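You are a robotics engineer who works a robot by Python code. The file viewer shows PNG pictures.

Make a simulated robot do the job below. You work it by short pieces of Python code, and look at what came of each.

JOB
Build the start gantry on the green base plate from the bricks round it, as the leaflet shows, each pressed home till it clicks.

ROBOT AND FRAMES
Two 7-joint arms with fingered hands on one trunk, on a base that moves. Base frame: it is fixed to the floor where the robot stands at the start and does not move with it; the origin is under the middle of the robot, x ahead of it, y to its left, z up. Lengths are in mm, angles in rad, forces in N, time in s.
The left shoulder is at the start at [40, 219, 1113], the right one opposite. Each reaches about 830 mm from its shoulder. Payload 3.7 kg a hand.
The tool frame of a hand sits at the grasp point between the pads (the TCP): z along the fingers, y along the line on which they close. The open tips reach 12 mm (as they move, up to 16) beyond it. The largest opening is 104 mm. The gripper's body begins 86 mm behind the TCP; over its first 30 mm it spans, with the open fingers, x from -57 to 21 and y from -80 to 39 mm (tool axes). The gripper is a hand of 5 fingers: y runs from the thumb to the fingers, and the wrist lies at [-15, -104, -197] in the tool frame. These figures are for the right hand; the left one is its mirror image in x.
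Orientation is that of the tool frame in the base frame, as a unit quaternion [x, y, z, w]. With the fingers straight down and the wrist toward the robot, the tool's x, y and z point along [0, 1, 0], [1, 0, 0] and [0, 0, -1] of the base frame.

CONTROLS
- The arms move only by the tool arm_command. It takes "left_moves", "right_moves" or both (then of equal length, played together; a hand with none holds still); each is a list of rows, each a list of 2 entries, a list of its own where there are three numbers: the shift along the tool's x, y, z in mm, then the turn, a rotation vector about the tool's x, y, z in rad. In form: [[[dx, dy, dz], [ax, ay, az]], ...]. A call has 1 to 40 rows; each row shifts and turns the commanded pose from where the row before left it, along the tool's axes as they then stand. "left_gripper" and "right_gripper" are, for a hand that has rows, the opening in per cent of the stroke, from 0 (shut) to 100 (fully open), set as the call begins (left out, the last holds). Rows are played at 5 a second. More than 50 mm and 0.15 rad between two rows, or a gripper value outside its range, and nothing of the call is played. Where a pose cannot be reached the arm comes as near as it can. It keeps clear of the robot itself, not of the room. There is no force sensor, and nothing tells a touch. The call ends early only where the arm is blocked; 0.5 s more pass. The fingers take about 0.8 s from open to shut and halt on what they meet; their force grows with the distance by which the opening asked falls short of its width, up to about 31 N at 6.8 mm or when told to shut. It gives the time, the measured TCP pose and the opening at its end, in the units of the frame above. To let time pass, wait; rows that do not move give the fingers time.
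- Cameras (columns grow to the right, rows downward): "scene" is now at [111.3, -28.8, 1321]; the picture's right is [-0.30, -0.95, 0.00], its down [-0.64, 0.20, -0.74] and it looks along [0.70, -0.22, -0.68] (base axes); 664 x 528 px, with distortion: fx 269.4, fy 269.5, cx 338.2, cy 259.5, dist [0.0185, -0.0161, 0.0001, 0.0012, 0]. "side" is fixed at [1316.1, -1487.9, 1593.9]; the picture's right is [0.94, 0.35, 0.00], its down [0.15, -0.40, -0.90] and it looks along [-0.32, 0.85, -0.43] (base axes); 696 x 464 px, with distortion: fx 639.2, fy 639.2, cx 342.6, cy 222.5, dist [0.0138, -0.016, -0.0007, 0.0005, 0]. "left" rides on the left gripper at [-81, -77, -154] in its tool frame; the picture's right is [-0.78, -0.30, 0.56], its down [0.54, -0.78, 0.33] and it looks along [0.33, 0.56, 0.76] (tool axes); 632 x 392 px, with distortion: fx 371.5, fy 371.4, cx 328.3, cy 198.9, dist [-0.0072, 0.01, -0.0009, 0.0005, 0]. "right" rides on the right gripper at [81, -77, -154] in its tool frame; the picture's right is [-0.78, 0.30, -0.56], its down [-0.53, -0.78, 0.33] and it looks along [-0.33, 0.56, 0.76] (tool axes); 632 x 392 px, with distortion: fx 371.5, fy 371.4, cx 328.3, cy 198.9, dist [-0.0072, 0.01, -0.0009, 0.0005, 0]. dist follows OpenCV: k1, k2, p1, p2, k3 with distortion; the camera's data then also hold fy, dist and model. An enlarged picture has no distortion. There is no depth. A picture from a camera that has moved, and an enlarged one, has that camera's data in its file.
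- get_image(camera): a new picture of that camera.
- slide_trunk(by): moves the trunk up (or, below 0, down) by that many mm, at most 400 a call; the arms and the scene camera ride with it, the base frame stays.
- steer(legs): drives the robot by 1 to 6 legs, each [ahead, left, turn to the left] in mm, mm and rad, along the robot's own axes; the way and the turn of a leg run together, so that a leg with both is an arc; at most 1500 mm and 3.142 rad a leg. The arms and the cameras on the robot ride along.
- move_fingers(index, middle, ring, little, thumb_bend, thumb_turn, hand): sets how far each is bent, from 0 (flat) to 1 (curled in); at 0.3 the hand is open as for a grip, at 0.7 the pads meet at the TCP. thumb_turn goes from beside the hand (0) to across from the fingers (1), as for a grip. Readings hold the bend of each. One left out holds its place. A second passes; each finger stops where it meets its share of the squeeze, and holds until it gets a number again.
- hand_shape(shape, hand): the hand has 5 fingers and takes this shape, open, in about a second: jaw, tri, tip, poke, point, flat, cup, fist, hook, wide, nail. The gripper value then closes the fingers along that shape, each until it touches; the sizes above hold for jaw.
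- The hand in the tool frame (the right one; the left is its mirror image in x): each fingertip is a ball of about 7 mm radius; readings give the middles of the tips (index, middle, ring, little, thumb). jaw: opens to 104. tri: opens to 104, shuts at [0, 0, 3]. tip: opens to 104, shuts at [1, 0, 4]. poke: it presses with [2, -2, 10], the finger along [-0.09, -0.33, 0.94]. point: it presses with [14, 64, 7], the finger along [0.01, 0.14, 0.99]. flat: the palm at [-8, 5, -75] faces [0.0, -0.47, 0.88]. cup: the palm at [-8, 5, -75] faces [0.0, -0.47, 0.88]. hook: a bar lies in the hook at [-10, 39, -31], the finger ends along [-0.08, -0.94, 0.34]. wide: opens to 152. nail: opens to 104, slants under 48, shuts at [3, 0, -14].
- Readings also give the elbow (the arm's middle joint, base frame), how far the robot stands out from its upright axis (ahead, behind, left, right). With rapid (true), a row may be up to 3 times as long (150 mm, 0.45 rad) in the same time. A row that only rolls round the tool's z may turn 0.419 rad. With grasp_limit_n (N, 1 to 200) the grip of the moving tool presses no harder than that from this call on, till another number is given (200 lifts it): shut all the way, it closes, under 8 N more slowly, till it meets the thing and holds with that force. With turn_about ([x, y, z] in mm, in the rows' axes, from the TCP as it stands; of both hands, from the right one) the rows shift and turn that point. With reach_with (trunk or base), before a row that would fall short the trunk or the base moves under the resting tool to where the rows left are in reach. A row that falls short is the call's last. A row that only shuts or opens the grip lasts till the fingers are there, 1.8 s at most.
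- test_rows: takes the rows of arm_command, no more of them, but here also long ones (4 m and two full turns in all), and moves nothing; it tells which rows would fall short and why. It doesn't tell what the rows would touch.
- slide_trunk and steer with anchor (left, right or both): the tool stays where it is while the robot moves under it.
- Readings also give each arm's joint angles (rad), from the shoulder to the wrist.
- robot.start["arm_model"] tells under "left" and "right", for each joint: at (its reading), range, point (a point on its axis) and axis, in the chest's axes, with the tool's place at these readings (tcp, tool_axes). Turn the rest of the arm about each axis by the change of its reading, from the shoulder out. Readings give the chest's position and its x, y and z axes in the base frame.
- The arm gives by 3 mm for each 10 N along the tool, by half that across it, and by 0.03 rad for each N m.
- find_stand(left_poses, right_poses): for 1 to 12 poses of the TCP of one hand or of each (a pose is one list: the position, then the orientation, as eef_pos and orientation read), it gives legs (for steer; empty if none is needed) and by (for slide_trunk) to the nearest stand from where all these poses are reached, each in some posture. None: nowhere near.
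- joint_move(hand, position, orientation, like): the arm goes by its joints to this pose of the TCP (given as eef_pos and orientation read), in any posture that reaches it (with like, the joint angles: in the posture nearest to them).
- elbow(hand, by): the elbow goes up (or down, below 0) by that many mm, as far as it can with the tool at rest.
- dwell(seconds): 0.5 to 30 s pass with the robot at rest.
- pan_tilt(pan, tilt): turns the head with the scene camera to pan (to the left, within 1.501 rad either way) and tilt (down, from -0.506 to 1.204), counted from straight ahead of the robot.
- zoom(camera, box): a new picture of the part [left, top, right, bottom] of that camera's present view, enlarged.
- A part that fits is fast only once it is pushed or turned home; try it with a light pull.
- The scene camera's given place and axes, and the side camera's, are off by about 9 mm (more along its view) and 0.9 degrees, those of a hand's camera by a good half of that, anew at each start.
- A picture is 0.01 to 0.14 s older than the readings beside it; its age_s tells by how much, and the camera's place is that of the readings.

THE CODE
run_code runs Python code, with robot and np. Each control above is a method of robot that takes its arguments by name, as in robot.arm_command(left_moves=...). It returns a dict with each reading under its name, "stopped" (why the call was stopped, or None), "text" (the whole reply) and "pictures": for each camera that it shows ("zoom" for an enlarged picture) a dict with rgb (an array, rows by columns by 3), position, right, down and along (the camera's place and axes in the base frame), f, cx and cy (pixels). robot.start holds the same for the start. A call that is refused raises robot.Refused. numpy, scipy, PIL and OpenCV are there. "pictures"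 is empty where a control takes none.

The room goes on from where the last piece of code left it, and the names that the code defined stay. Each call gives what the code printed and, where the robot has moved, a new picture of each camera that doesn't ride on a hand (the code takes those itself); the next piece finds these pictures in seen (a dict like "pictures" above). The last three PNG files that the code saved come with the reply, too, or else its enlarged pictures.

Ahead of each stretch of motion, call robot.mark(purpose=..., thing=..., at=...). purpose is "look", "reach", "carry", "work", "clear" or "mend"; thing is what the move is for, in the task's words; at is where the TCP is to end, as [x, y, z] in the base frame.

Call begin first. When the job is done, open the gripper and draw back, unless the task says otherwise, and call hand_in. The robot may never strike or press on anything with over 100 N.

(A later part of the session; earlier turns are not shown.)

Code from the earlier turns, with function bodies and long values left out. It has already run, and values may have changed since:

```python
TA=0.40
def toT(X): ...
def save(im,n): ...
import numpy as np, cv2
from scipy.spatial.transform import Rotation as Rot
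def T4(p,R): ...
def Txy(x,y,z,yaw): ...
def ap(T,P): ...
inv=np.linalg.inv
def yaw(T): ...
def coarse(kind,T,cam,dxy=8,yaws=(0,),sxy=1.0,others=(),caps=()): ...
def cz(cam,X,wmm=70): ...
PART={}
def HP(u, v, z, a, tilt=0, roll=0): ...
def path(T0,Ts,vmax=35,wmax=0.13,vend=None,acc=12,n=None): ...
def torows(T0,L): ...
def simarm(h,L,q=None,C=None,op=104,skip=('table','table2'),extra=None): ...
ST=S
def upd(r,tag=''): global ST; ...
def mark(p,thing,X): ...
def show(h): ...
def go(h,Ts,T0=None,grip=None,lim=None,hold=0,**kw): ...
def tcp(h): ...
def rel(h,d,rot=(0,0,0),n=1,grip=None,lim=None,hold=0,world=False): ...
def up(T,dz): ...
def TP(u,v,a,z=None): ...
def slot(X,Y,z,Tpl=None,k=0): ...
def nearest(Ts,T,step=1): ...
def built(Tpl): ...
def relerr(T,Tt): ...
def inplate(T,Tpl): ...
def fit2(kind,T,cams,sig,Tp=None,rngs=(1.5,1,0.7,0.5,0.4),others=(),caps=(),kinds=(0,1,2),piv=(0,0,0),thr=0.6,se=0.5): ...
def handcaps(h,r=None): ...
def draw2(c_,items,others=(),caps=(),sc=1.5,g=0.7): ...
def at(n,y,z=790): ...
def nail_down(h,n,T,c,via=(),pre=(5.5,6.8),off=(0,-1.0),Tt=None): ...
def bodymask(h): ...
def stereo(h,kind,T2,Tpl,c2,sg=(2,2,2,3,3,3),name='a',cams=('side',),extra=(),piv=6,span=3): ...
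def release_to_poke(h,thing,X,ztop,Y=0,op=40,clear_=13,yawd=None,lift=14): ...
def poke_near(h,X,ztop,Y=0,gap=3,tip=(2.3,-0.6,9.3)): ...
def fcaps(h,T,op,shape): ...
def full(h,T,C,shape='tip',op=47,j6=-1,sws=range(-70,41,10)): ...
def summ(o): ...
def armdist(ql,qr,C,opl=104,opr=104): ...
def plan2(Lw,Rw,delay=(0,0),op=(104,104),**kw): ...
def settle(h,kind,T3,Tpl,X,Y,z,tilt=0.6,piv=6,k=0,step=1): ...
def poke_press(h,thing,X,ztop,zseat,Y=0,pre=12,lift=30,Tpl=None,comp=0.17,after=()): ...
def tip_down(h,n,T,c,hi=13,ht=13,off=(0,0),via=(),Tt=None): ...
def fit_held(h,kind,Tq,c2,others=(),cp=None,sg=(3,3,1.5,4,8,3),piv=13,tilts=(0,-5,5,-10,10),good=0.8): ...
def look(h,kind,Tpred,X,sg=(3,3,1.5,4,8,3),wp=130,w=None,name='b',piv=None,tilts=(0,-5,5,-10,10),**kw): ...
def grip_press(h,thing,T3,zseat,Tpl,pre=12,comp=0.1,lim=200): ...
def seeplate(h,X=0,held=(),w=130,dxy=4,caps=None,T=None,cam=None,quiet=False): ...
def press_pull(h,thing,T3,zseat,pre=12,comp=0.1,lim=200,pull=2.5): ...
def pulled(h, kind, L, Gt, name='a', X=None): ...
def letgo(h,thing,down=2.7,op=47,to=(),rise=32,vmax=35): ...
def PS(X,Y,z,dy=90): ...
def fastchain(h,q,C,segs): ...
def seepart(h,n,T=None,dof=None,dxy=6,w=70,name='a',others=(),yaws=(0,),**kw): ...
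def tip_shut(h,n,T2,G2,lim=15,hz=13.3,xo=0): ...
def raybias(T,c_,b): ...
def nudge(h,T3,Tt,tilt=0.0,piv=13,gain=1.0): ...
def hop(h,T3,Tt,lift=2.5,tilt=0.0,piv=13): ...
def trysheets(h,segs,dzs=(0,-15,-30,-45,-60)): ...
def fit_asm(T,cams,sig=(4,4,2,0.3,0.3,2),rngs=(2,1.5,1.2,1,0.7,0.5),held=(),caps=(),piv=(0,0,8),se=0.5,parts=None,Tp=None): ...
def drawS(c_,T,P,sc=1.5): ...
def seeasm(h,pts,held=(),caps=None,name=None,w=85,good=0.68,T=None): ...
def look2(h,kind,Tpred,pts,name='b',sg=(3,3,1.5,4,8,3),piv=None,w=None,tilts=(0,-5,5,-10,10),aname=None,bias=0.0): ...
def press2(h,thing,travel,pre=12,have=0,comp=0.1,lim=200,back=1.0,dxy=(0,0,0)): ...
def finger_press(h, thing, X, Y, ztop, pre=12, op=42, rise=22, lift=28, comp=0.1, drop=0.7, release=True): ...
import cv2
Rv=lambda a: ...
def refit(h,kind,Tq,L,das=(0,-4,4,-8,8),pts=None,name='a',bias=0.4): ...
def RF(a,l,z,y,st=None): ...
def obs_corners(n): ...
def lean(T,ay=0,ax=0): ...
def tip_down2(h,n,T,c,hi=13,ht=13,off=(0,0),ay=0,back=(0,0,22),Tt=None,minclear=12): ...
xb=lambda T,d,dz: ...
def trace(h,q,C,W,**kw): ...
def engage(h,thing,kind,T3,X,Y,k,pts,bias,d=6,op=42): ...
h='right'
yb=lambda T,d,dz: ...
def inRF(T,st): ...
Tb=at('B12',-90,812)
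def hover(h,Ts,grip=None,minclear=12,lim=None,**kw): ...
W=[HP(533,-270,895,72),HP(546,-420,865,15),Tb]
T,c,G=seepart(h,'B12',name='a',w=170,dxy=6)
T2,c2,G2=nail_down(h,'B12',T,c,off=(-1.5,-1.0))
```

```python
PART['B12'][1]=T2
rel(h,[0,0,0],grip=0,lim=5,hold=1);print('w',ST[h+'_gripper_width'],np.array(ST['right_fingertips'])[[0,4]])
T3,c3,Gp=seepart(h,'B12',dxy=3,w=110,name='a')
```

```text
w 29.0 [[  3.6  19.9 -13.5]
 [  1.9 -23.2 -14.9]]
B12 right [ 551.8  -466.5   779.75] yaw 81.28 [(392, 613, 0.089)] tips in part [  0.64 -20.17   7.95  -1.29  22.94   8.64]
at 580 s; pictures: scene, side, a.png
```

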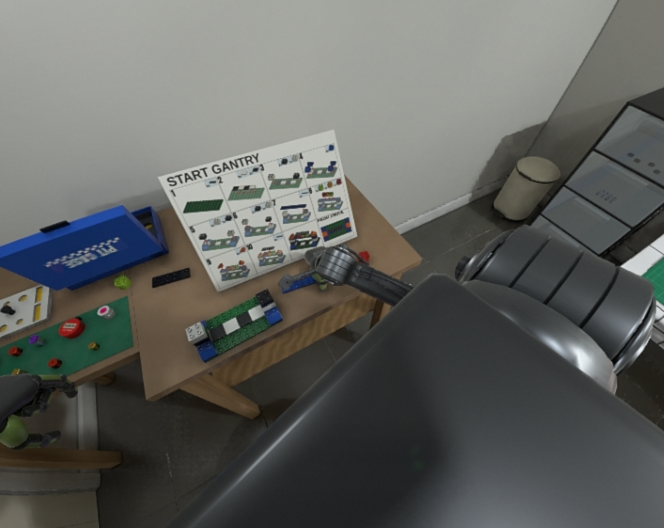

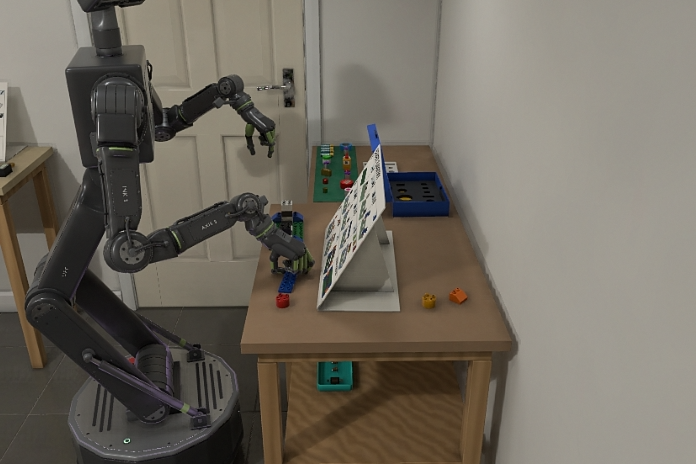

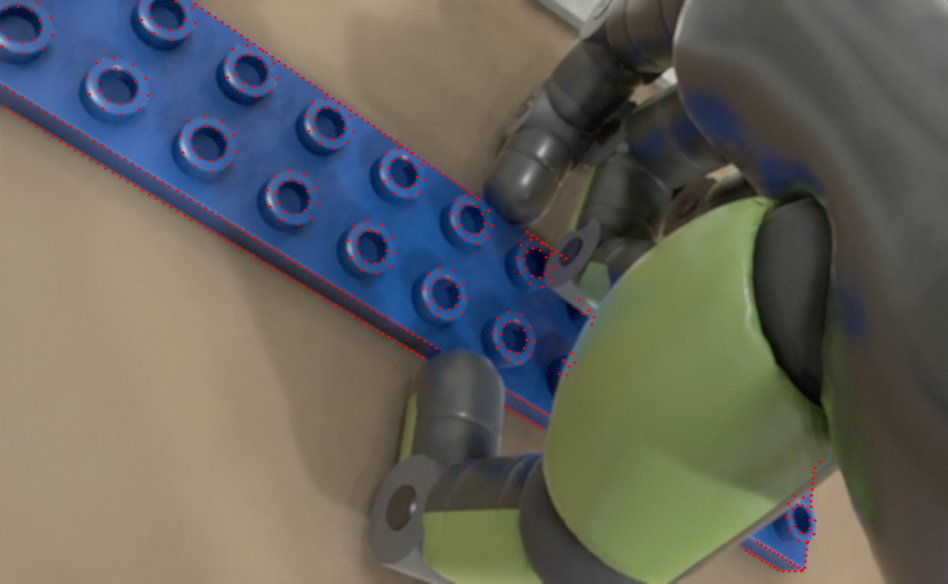

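```python
Gs=inv(tcp(h))@T3
mark('carry','blue 2x12 plate',(slot(0,0,64,k=2)@inv(Gs))[:3,3])
rel(h,[0,0,32],world=True,n=4);show(h)
def fitlong(h,kind,Tq,w=150,others=(),name='a',tilts=(0,-3,3,-6,6,-10,10)):
    cp=handcaps(h);c2=cz(h,ap(Tq,[0,0,3]),w);best=None;ax=tcp(h)[:3,1];m=ap(Tq,[0,0,3])
    for t in tilts:
        R=Rot.from_rotvec(ax*np.radians(t)).as_matrix();T=T4(m+R@(Tq[:3,3]-m),R@Tq[:3,:3])
        T1,s=coarse(kind,T,c2,4,(0,-1.5,1.5),sxy=0.8,others=others,caps=cp)
        T1,st,sd=fit2(kind,T1,[c2],(3,3,3,4,4,3),Tp=T,caps=cp,others=others,piv=(0,0,3),rngs=(2.5,2,1.5,1.2,1,0.7,0.5))
        if best is None or st[0][0]>best[0]: best=(st[0][0],T1,st,sd)
        if st[0][0]>0.62*st[0][1]: break
    if name: save(draw2(c2,[(kind,best[1])],others=others,caps=cp),name)
    print(best[2],'sd',best[3]);return best[1],c2
Tq=tcp(h)@Gs;Ts,c2=fitlong(h,'blue12',Tq);print(relerr(Ts,Tq),toT(Ts[:3,3]),np.degrees(Ts[2,:2]))
```

```text
right tcp [ 550.96 -468.98  802.6 ] ypr [-8.38 -0.71 -0.17] w 25.7 elbow [ 207.62 -635.74  941.  ] q [-0.09  0.49 -0.24  2.09 -0.   -1.37  0.79] chest [  99.32 -286.38   12.13] 1221.5 t 582.3
[(481, 633, 0.11)] sd [0.08 0.19 0.32 0.45 0.27 0.15]
[-0.33 -1.02 -3.04 -0.2   7.92 -0.25] [ 551.08 -465.02  806.57] [-7.93 -0.09]
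at 582 s; pictures: scene, side, a.png
```

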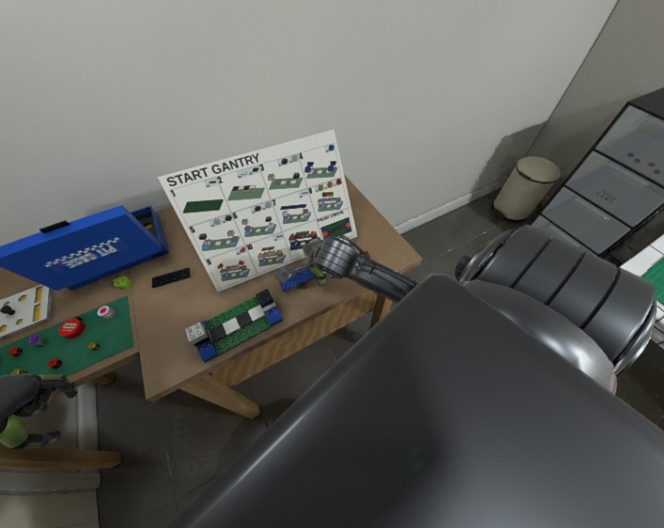

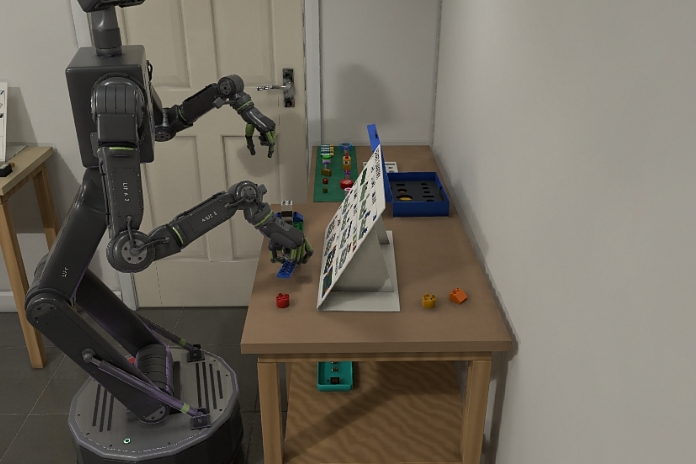

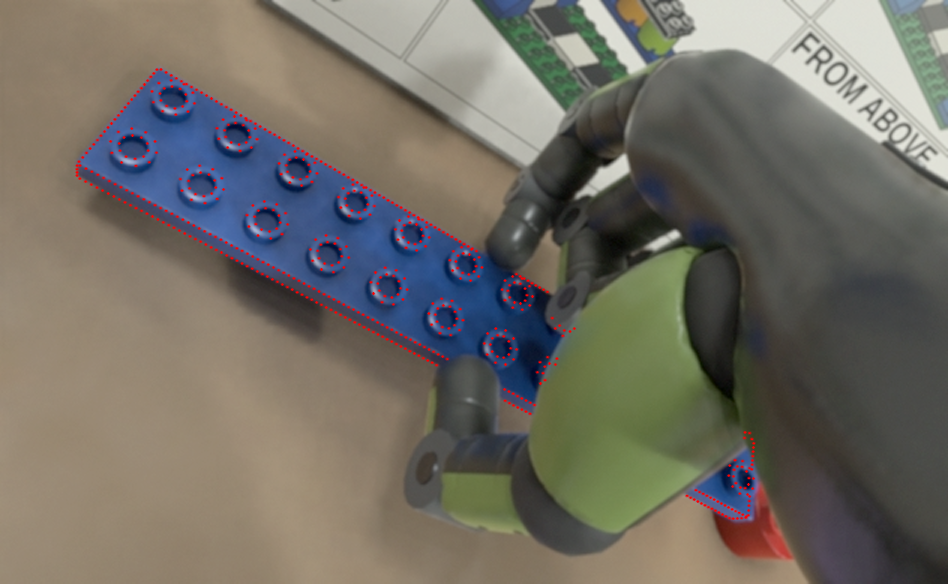

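```python
Gs=inv(tcp(h))@Ts;t0=ST['t']
rel(h,[0,0,60],world=True,n=4);show(h)
Tq=tcp(h)@Gs;Ts,c2=fitlong(h,'blue12',Tq,tilts=(0,4,8,-4,12,16));print(ST['t']-t0,relerr(Ts,Tq),toT(Ts[:3,3]),np.degrees(Ts[2,:2]))
print('tips in part',ap(inv(Ts)@tcp(h),np.array(ST['right_fingertips'])[[0,4]]).ravel())
```

```text
right tcp [ 552.75 -468.86  863.  ] ypr [-8.45 -0.8  -0.1 ] w 25.8 elbow [ 230.66 -637.99  942.9 ] q [-0.01  0.51 -0.2   2.22  0.08 -1.57  0.74] chest [  99.45 -286.33   12.13] 1221.5 t 583.5
[(459, 622, 0.14)] sd [0.08 0.14 0.23 0.56 0.21 0.11]
1.2000000000000455 [-0.15 -0.07  0.29 -1.44  3.16 -0.34] [ 552.82 -466.3   866.87] [-10.99  -1.61]
tips in part [ -1.4  -19.28   9.73  -3.17  22.87  12.19]
at 584 s; pictures: scene, side, a.png
```

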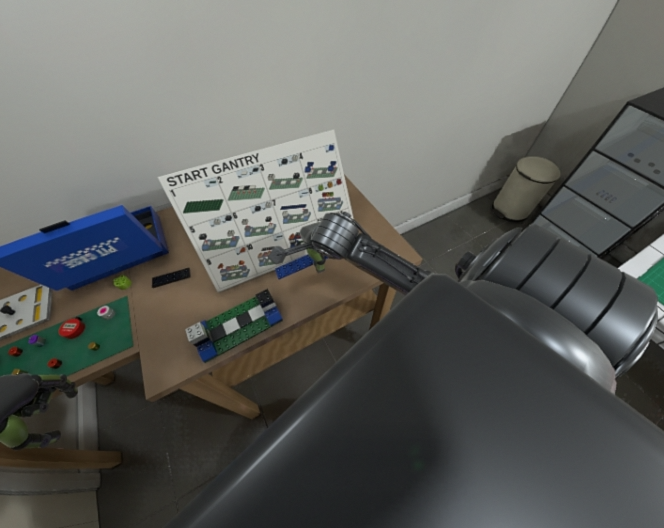

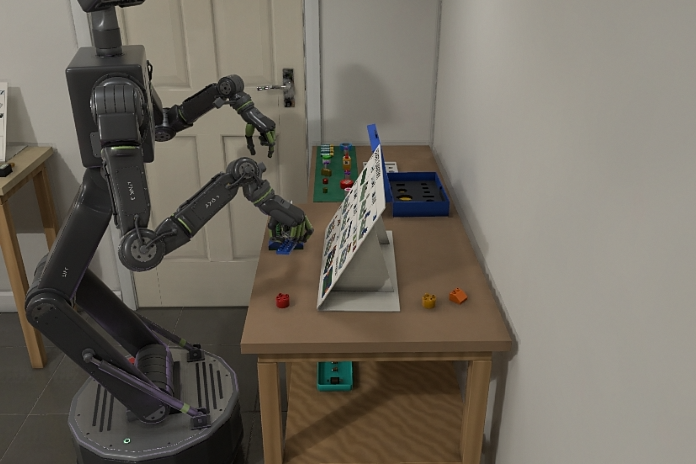

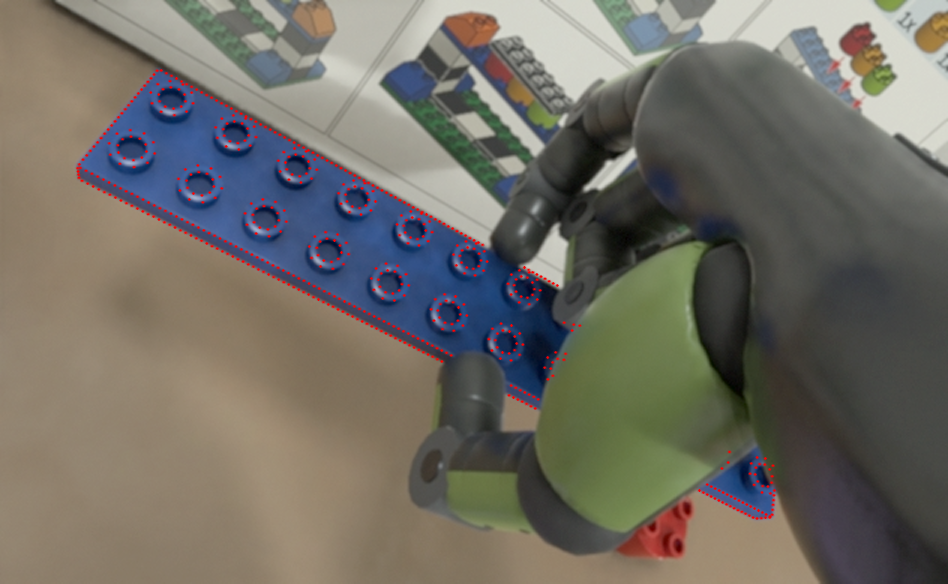

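```python
Gs=inv(tcp(h))@Ts;Pp=T4(np.array([-0.8,0,3.]),np.eye(3))
crept=lambda G,a:G@Pp@T4(np.zeros(3),Rot.from_euler('y',a,degrees=True).as_matrix())@inv(Pp)
def hand_for(Tpart,a,pitch=None):
    Th=Tpart@inv(crept(Gs,a));return Th
roll=lambda T,r:T@Pp@T4(np.zeros(3),Rot.from_euler('x',r,degrees=True).as_matrix())@inv(Pp)
Tpl=PART['G'][1]
W=[hand_for(roll(TP(549,-455,83,887),-1),1.5),hand_for(roll(slot(60,0,100,Tpl,k=2),-1),4),hand_for(roll(slot(0,0,64+4.4+10,Tpl,k=2),-0.5),6.6)]
L=path(tcp(h),W,vmax=40,acc=12,wmax=0.12);print(len(L),[toT(T[:3,3]).round().tolist() for T in L])
t0=ST['t'];hover(h,W,vmax=40,acc=12,wmax=0.12,minclear=20)
Tq=tcp(h)@crept(Gs,2.7*(ST['t']-t0));Ts,c2=fitlong(h,'blue12',Tq,others=built(Tpl),tilts=(0,3,-3,6,-6),name='b');print(ST['t']-t0,relerr(Ts,Tq))
ptsM=[(-70,-15,40),(30,-30,8)]
Tpl,cams=seeasm(h,ptsM,held=[('blue12',Ts)],name='a');PART['G'][1]=Tpl;print(inplate(Ts,Tpl))
```

```text
10 [[552.0, -469.0, 867.0], [551.0, -467.0, 874.0], [549.0, -460.0, 883.0], [543.0, -424.0, 883.0], [538.0, -385.0, 881.0], [534.0, -346.0, 879.0], [530.0, -307.0, 876.0], [529.0, -274.0, 868.0], [528.0, -253.0, 859.0], [529.0, -242.0, 854.0]]
sim 10 {'q': array([ 0.13,  0.14, -0.53,  2.05, -0.05, -1.42,  0.85]), 'err': np.float64(0.0), 'margin': np.float64(0.24), 'sw': -77, 'worst': [(57, 'leaf', 'fing', 0), (127, 'supL', 'fing', 5), (132, 'supR', 'fing', 1)]}
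right tcp [ 530.44 -241.2   853.7 ] ypr [ 1.89 -0.02 17.91] w 26.1 elbow [ 264.7  -534.36  915.5 ] q [ 0.18  0.21 -0.6   2.05 -0.02 -1.43  0.95] chest [ 100.12 -284.99   12.13] 1222.2 t 586.5
[(432, 603, 0.101)] sd [0.11 0.26 0.52 0.5  0.56 0.26]
3.0 [-0.15  0.22 -0.55  1.35 -3.91  0.44]
asm right [ 529.59 -242.88  779.09] yaw -88.78 tilt [0.03 0.03] [(460, 632, 0.114), (384, 506, 0.109)] sd [0.08 0.08 0.25 0.04]
[-2.86  1.25 78.05 -0.74  2.76  0.42]
at 587 s; pictures: scene, side, b.png, a.png
```

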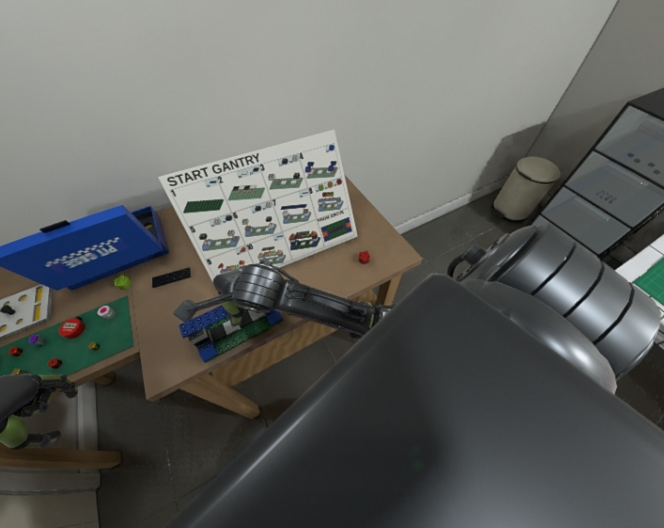

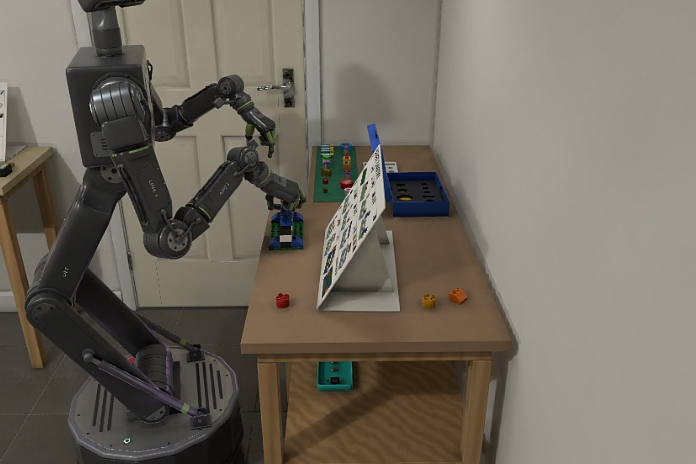

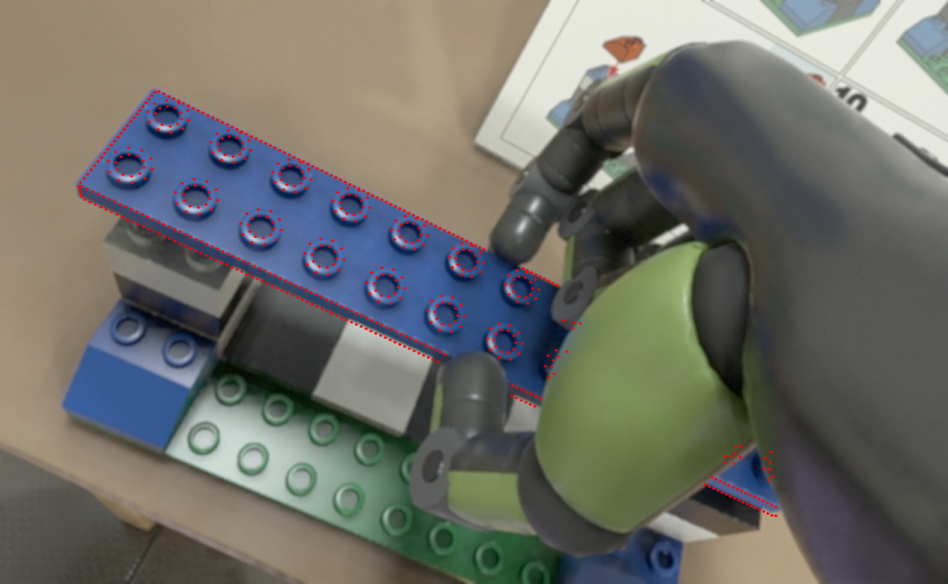

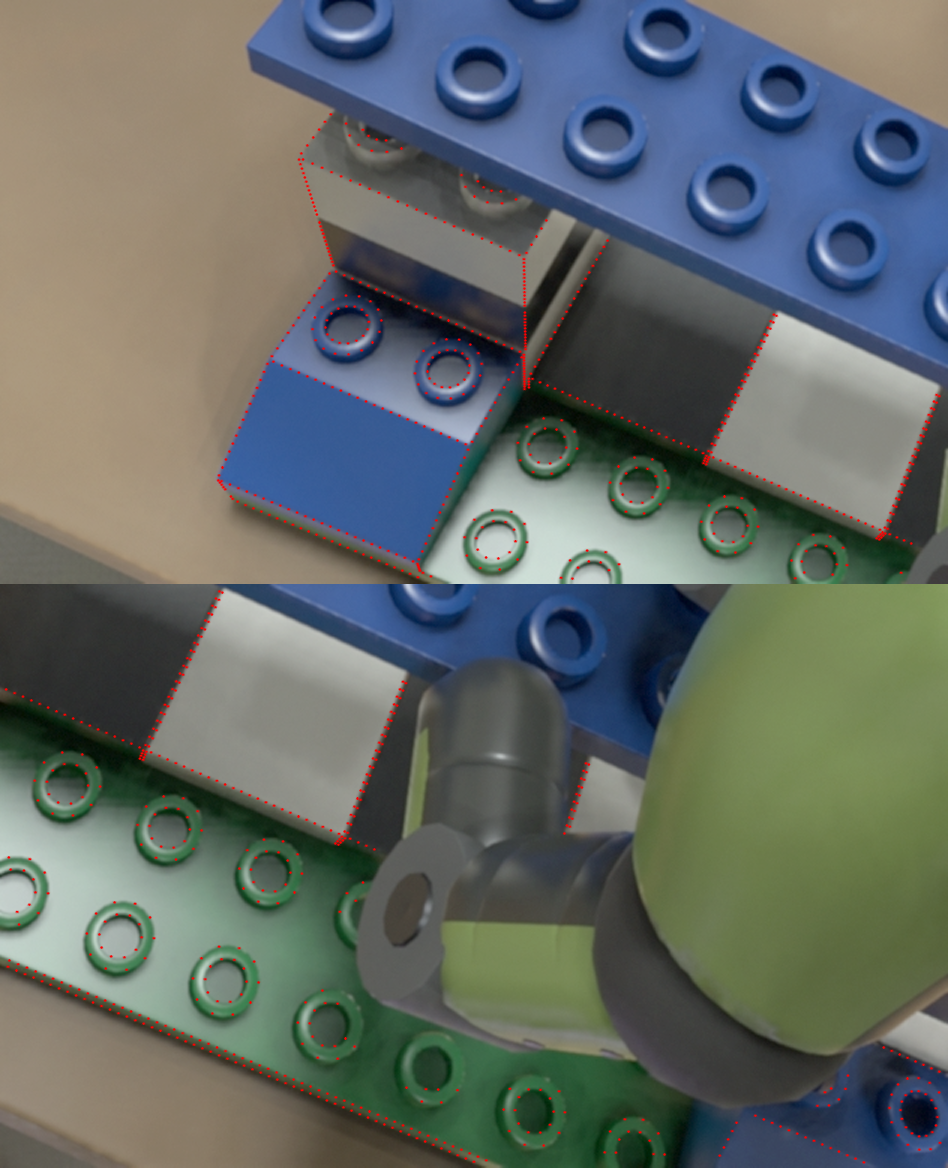

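```python
def toplate(c_,Tp):
    d=dict(c_);Ri=Tp[:3,:3].T;d['position']=ap(inv(Tp),c_['position'])
    for k in('right','down','along'): d[k]=Ri@c_[k]
    for k in list(d):
        if k not in('position','right','down','along','rgb','f','cx','cy','raw','cam','fy','dist','model','age_s') : d.pop(k) if False else None
    return d
def capsT(cp,Tp): return [(ap(inv(Tp),a),ap(inv(Tp),b),r) for a,b,r in cp]
CAMOFF={}
def multi(h,kind,L,views,sg=(2,2,2,2,2,1),name='a',piv=(0,0,3),rngs=(1.5,1.2,1,0.7,0.5),show_=True,w2=None):
    # views: {camera:[(point in plate, width)]}; every camera is first tied to the model, then the part is fitted in the plate's frame
    Tpl=PART['G'][1];cams=[];caps={};ims=[];I=np.eye(4)
    for cm,vs in views.items():
        cp=handcaps(h) if cm==h else bodymask(h)+(handcaps(cm) if cm in('left','right') else [])
        T0=Tpl if cm==h else CAMOFF.get(cm,I)@Tpl
        cs=[cz(cm,ap(T0,p),w) for p,w in vs];held=[(kind,T0@L)]
        if cm!=h and cm not in CAMOFF: T0,s=coarse('green',T0,cs[-1],7,(0,),sxy=0.8,others=held+built(T0),caps=cp)
        Tp=T0
        for it in range(2):
            Tp,st,sd,S=fit_asm(Tp,cs,sig=(4,4,2,0.3,0.3,2) if cm==h else (4,4,3,0.6,0.6,1),held=[(kind,Tp@L)],caps=cp,piv=vs[0][0],rngs=(2,1.5,1.2,1,0.7,0.5) if cm==h else (2.5,2,1.5,1.2,1,0.8))
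            if cm==h: break
        if cm==h: PART['G'][1]=Tpl=Tp
        else: CAMOFF[cm]=Tp@inv(Tpl)
        if show_: print(' ',cm,toT(Tp[:3,3]),'%.2f'%np.degrees(yaw(Tp)-TA),st)
        for c_ in cs: caps[len(cams)]=capsT(cp,Tp);cams.append(toplate(c_,Tp))
    Lf,st,sd=fit2(kind,L,cams,sg,rngs=rngs,others=built(I),caps=caps,piv=piv)
    print(kind,inplate(Lf,I).round(2),st,'sd',sd.round(2))
    if name:
        ims=[cv2.resize(draw2(c_,[(kind,Lf)],others=built(I),caps=caps[i],g=0.65),(760,480),interpolation=cv2.INTER_AREA) for i,c_ in enumerate(cams)]
        if len(ims)%2: ims.append(ims[0]*0)
        save(np.vstack([np.hstack(ims[i:i+2]) for i in range(0,len(ims),2)]),name)
    return Lf
VB={'right':[((-70,-8,55),75),((30,-20,30),110)],'left':[((-70,0,50),90)],'side':[((80,0,45),70)]}
Lb=multi(h,'blue12',inv(Tpl)@Ts,VB)
print('ends',ap(Lb,[80,0,0]),ap(Lb,[-80,0,0]))
```

```text
right [ 529.59 -242.86  778.97] -88.76 [(332, 445, 0.123), (428, 709, 0.14)]
  left [ 530.16 -242.    781.42] -88.76 [(716, 885, 0.098)]
  side [ 528.5  -240.27  779.21] -88.70 [(1558, 1790, 0.139)]
blue12 [-2.79  1.14 78.16 -1.05  3.57  0.77] [(312, 606, 0.063), (248, 606, 0.093), (141, 642, 0.096), (274, 405, 0.156)] sd [0.05 0.05 0.07 0.22 0.06 0.04]
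ends [-82.63   0.11  83.14] [77.05  2.16 73.17]
at 587 s; pictures: a.png
```

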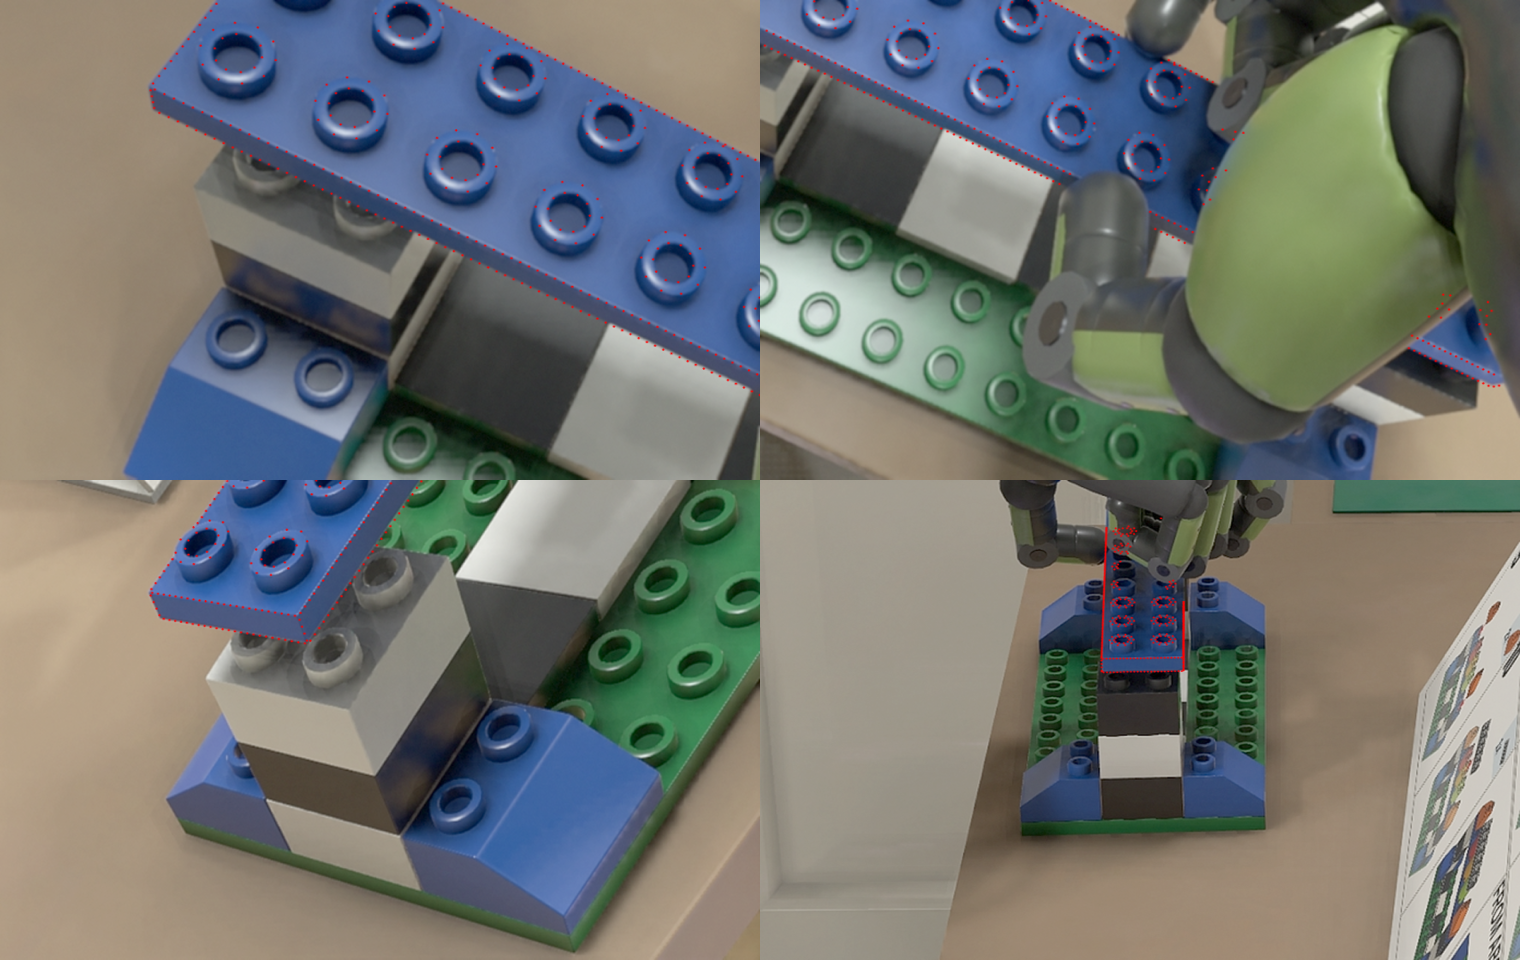

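```python
def beam_to(h,Lb,X,Y,z,tiltshare=(1,1),yawgain=1.0,lift=0,rows=3,k=2,piv=3,dyaw=0):
    Tpl=PART['G'][1];T0=tcp(h);T=Tpl@Lb;Tt=nearest(slot(X,Y,z,Tpl,k),T)@Txy(0,0,0,np.radians(dyaw));w=Tpl[:3,:3].T@Rot.from_matrix(Tt[:3,:3]@T[:3,:3].T).as_rotvec()*[tiltshare[0],tiltshare[1],yawgain]
    R=Rot.from_rotvec(Tpl[:3,:3]@w).as_matrix();p=ap(T,[0,0,piv]);pt=ap(Tt,[0,0,piv]);Tn=T4(pt+R@(T0[:3,3]-p),R@T0[:3,:3]);dz=p[2]-pt[2]
    L=([up(T0,lift)] if lift else [])+[up(Tn,(dz+lift)*f) for f in ((0.75,0.35,0) if rows==3 else (0.8,0))]
    print('move',relerr(Tn,T0));Gt=inv(T0)@T
    upd(robot.arm_command(**{h+'_moves':torows(T0,L)}),'go');show(h)
    Tq=tcp(h)@Gt;pq=ap(Tq,[0,0,piv]);return inv(Tpl)@T4(pq-Tt[:3,:3]@[0,0,piv],Tt[:3,:3])
Lq=beam_to(h,Lb,0,0,69.2,tiltshare=(0.6,0.5))
Lb=multi(h,'blue12',Lq,VB,rngs=(3,2.5,2,1.5,1.2,1,0.7,0.5));print('ends',ap(Lb,[80,0,0]),ap(Lb,[-80,0,0]))
```

```text
move [-5.39 -1.21  7.63 -0.81 -1.8   0.54]
right tcp [ 529.75 -245.15  844.8 ] ypr [ 1.56 -0.74 16.06] w 26.1 elbow [ 261.92 -535.03  917.3 ] q [ 0.16  0.22 -0.62  2.04 -0.06 -1.42  0.96] chest [ 100.12 -284.99   12.13] 1222.2 t 587.5
  right [ 528.72 -242.35  780.92] -88.78 [(298, 389, 0.11), (418, 660, 0.125)]
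  left [ 530.09 -242.03  781.55] -88.78 [(671, 795, 0.101)]
  side [ 528.48 -240.03  779.11] -88.70 [(1486, 1688, 0.132)]
blue12 [ 1.09 -0.2  69.21 -0.52  0.66  0.35] [(366, 603, 0.05), (227, 603, 0.107), (189, 651, 0.066), (279, 412, 0.189)] sd [0.04 0.05 0.07 0.21 0.05 0.04]
ends [-78.9   -0.68  70.13] [81.09  0.28 68.29]
at 588 s; pictures: scene, side, a.png
```

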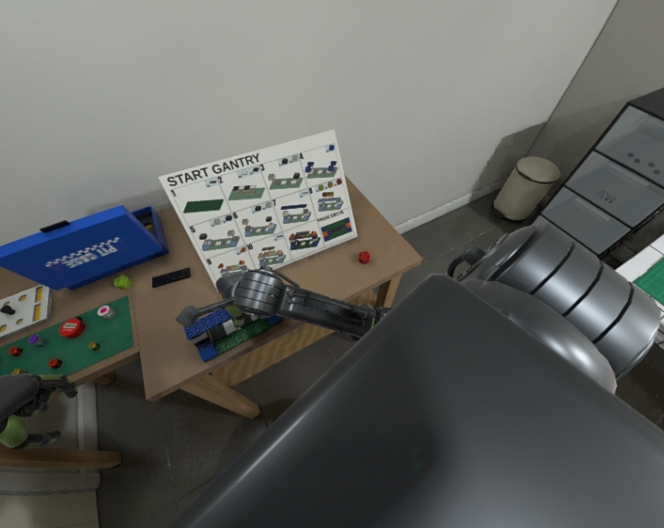

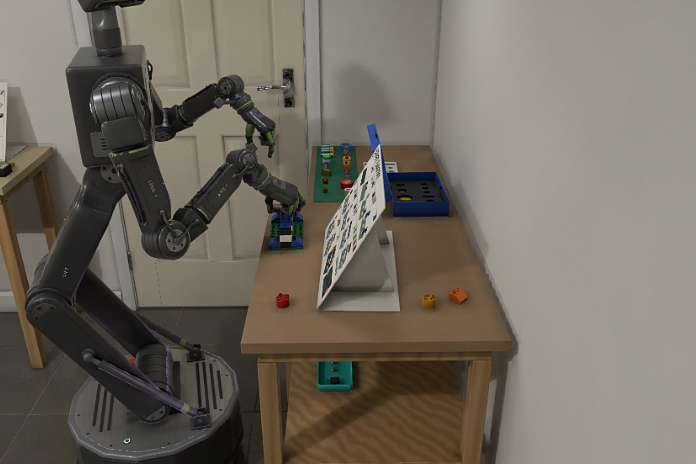

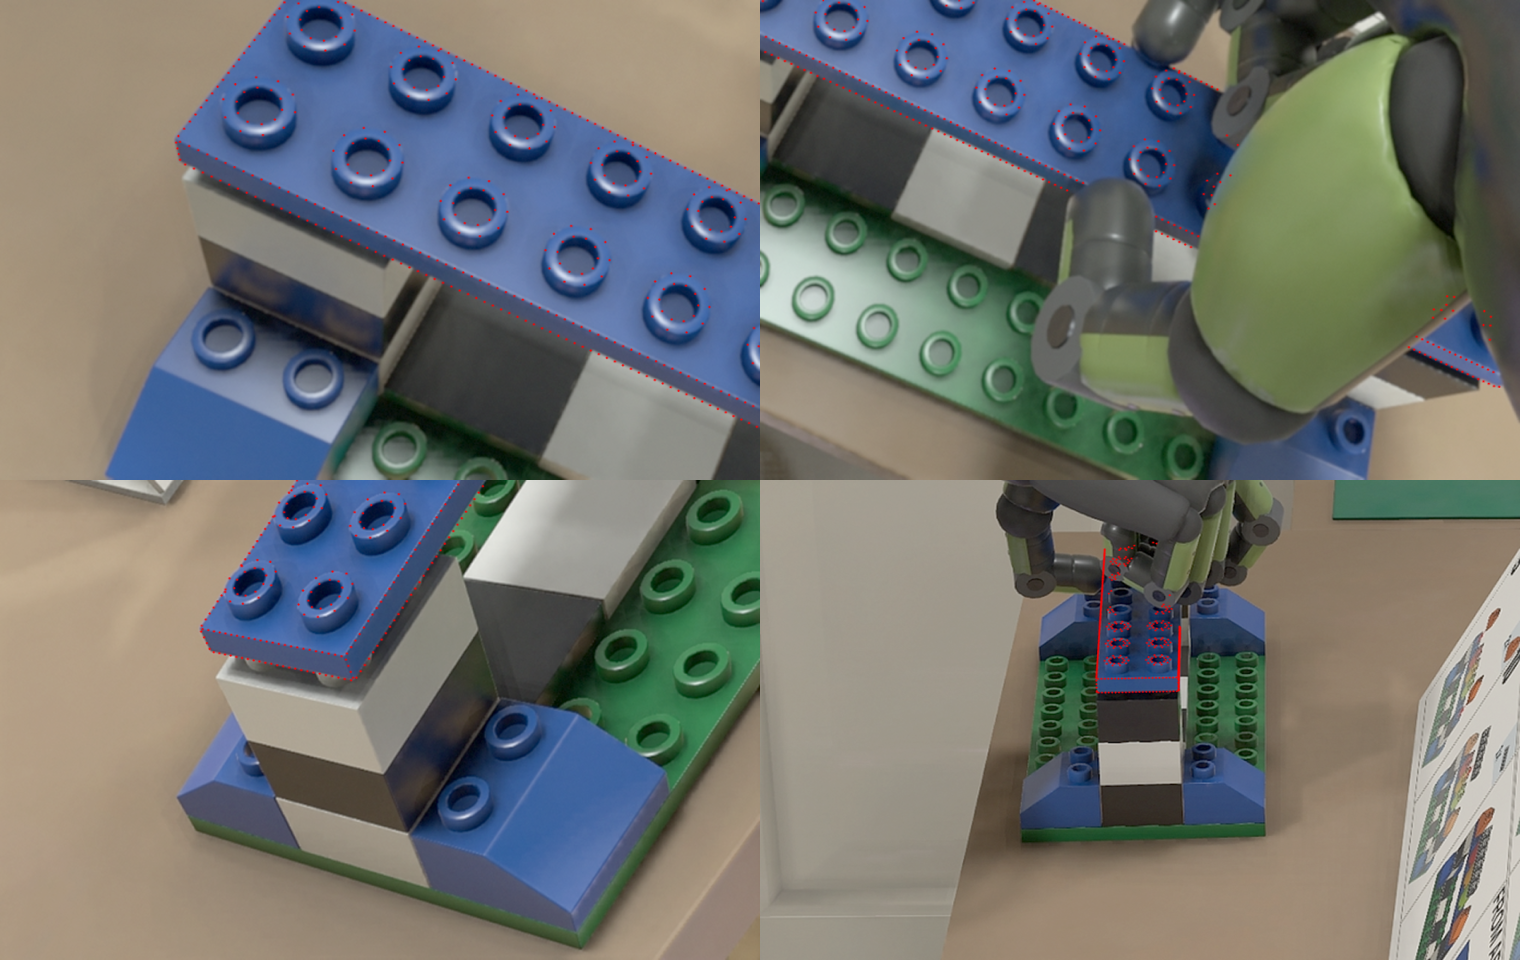

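```python
Lq=beam_to(h,Lb,0.1,0,67.4,tiltshare=(0,0),lift=0,rows=3)
Lb=multi(h,'blue12',Lq,VB,rngs=(2,1.5,1.2,1,0.7,0.5));print('ends',ap(Lb,[80,0,0]),ap(Lb,[-80,0,0]))
```

```text
move [ 0.48  0.14  2.03 -0.1  -0.01  0.33]
right tcp [ 529.26 -244.51  844.2 ] ypr [ 1.04 -0.73 15.96] w 26.3 elbow [ 260.78 -536.72  912.6 ] q [ 0.16  0.21 -0.62  2.03 -0.07 -1.42  0.96] chest [ 100.09 -285.08   12.13] 1222.2 t 588.2
  right [ 529.86 -241.83  780.98] -88.61 [(296, 394, 0.111), (439, 673, 0.13)]
  left [ 530.3  -241.86  781.34] -88.64 [(645, 786, 0.094)]
  side [ 528.66 -239.1   778.6 ] -88.59 [(1412, 1678, 0.138)]
blue12 [ 0.18 -0.13 67.63 -0.39 -0.19 -0.19] [(328, 599, 0.071), (229, 599, 0.122), (192, 637, 0.097), (268, 420, 0.204)] sd [0.05 0.05 0.07 0.21 0.06 0.04]
ends [-79.82   0.13  67.36] [80.18 -0.39 67.89]
at 588 s; pictures: scene, side, a.png
```

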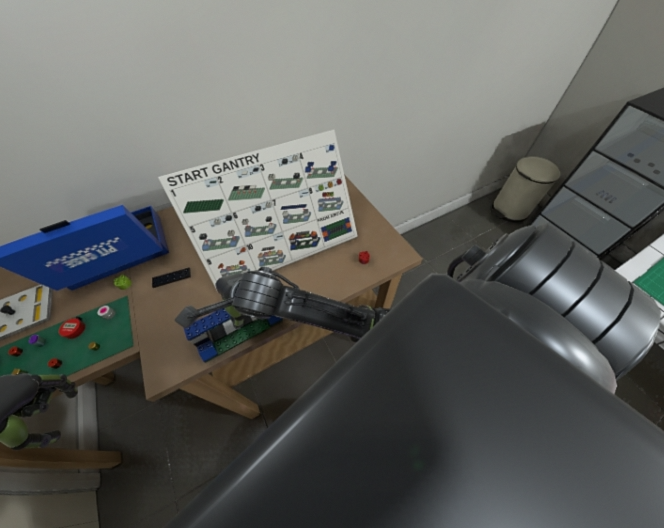

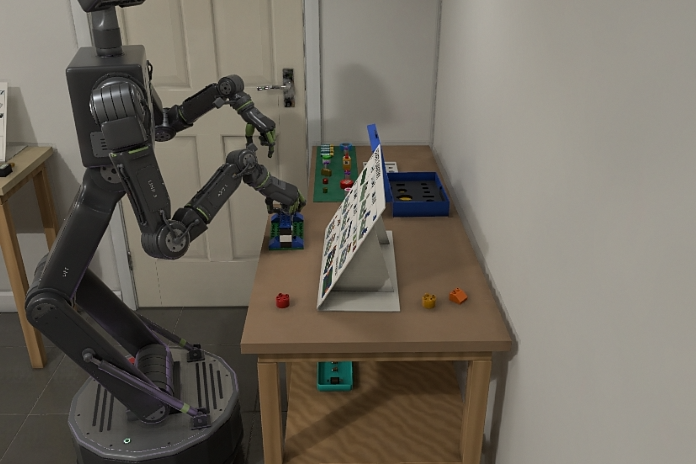

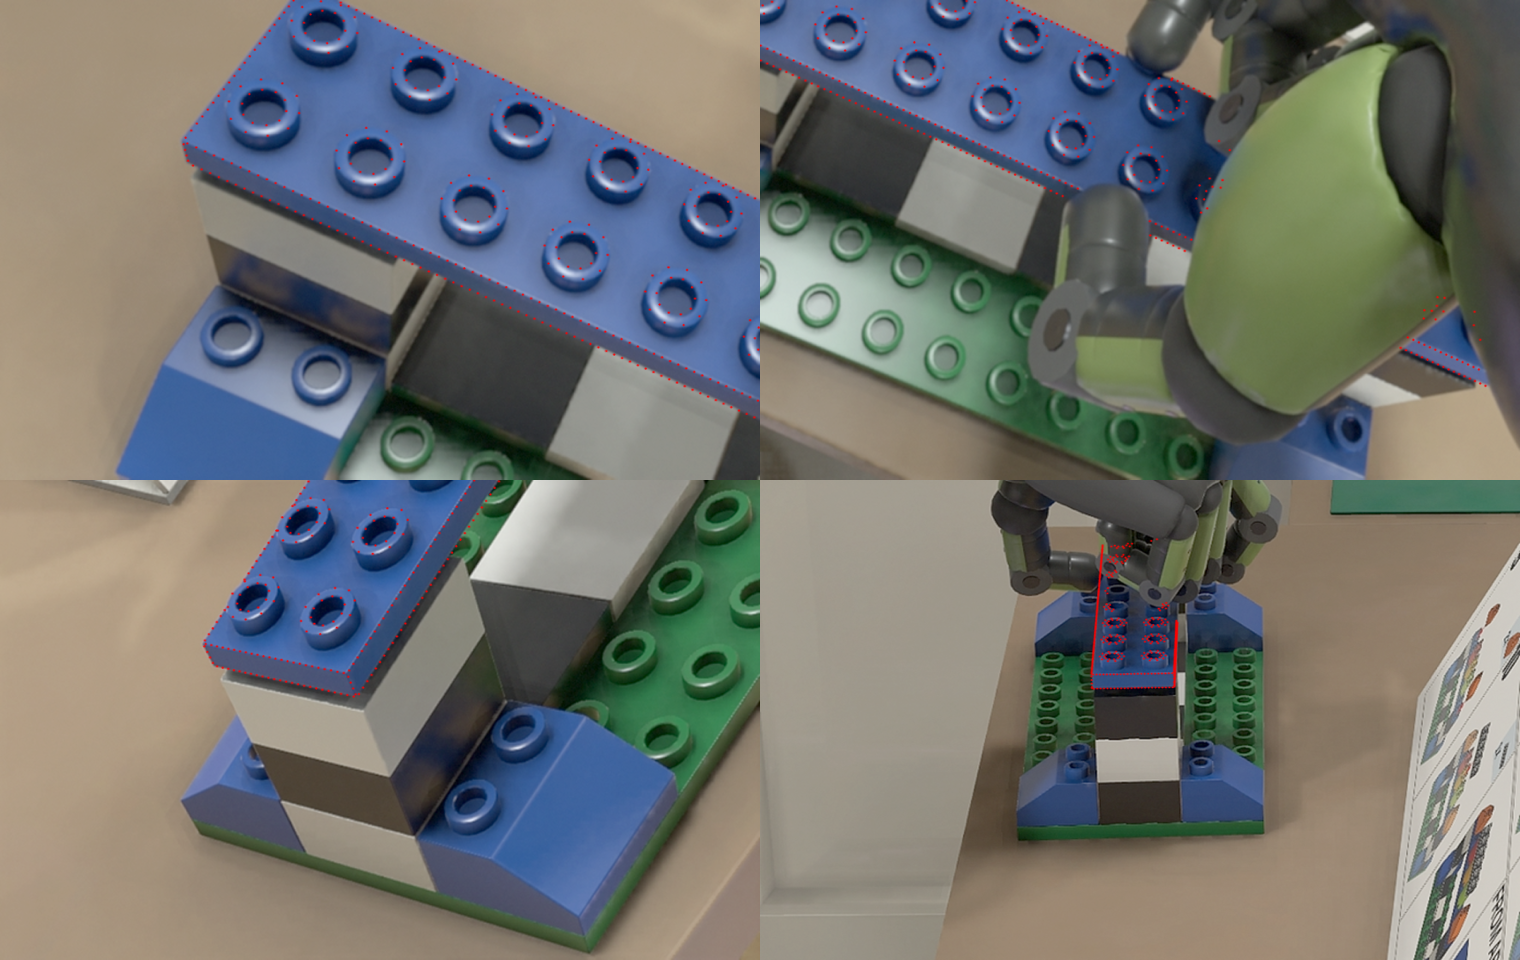

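```python
T0=tcp(h);Tpl=PART['G'][1];Tup=HP(*toT(ap(Tpl,[-30,-12,0]))[:2],780+64+3.4+10.8+22,22)
mark('clear','blue 2x12 plate',Tup[:3,3])
upd(robot.arm_command(right_moves=[[[0,0,0],[0,0,0]]],right_gripper=40,grasp_limit_n=5),'go');print(np.array(ST['right_fingertips'])[[0,4]])
Lb=multi(h,'blue12',Lb,VB,rngs=(2,1.5,1.2,1,0.7,0.5));print('ends',ap(Lb,[80,0,0]),ap(Lb,[-80,0,0]))
print('tips in plate',ap(inv(PART['G'][1])@tcp(h),np.array(ST['right_fingertips'])[[0,4]]).ravel())
```

```text
[[  0.8  27.9 -13. ]
 [  1.2 -29.1 -14.6]]
  right [ 529.88 -242.13  779.46] -88.70 [(284, 386, 0.109), (382, 627, 0.134)]
  left [ 530.19 -241.71  781.44] -88.65 [(646, 787, 0.092)]
  side [ 528.81 -240.8   779.63] -88.62 [(1417, 1657, 0.13)]
blue12 [ 0.11 -0.14 67.48 -0.67 -0.08 -0.14] [(354, 629, 0.064), (276, 629, 0.09), (194, 633, 0.091), (296, 401, 0.166)] sd [0.05 0.04 0.07 0.2  0.05 0.04]
ends [-79.89   0.06  67.36] [80.11 -0.33 67.59]
tips in plate [  4.01  27.19  76.94   3.79 -29.83  77.62]
at 590 s; pictures: scene, side, a.png
```

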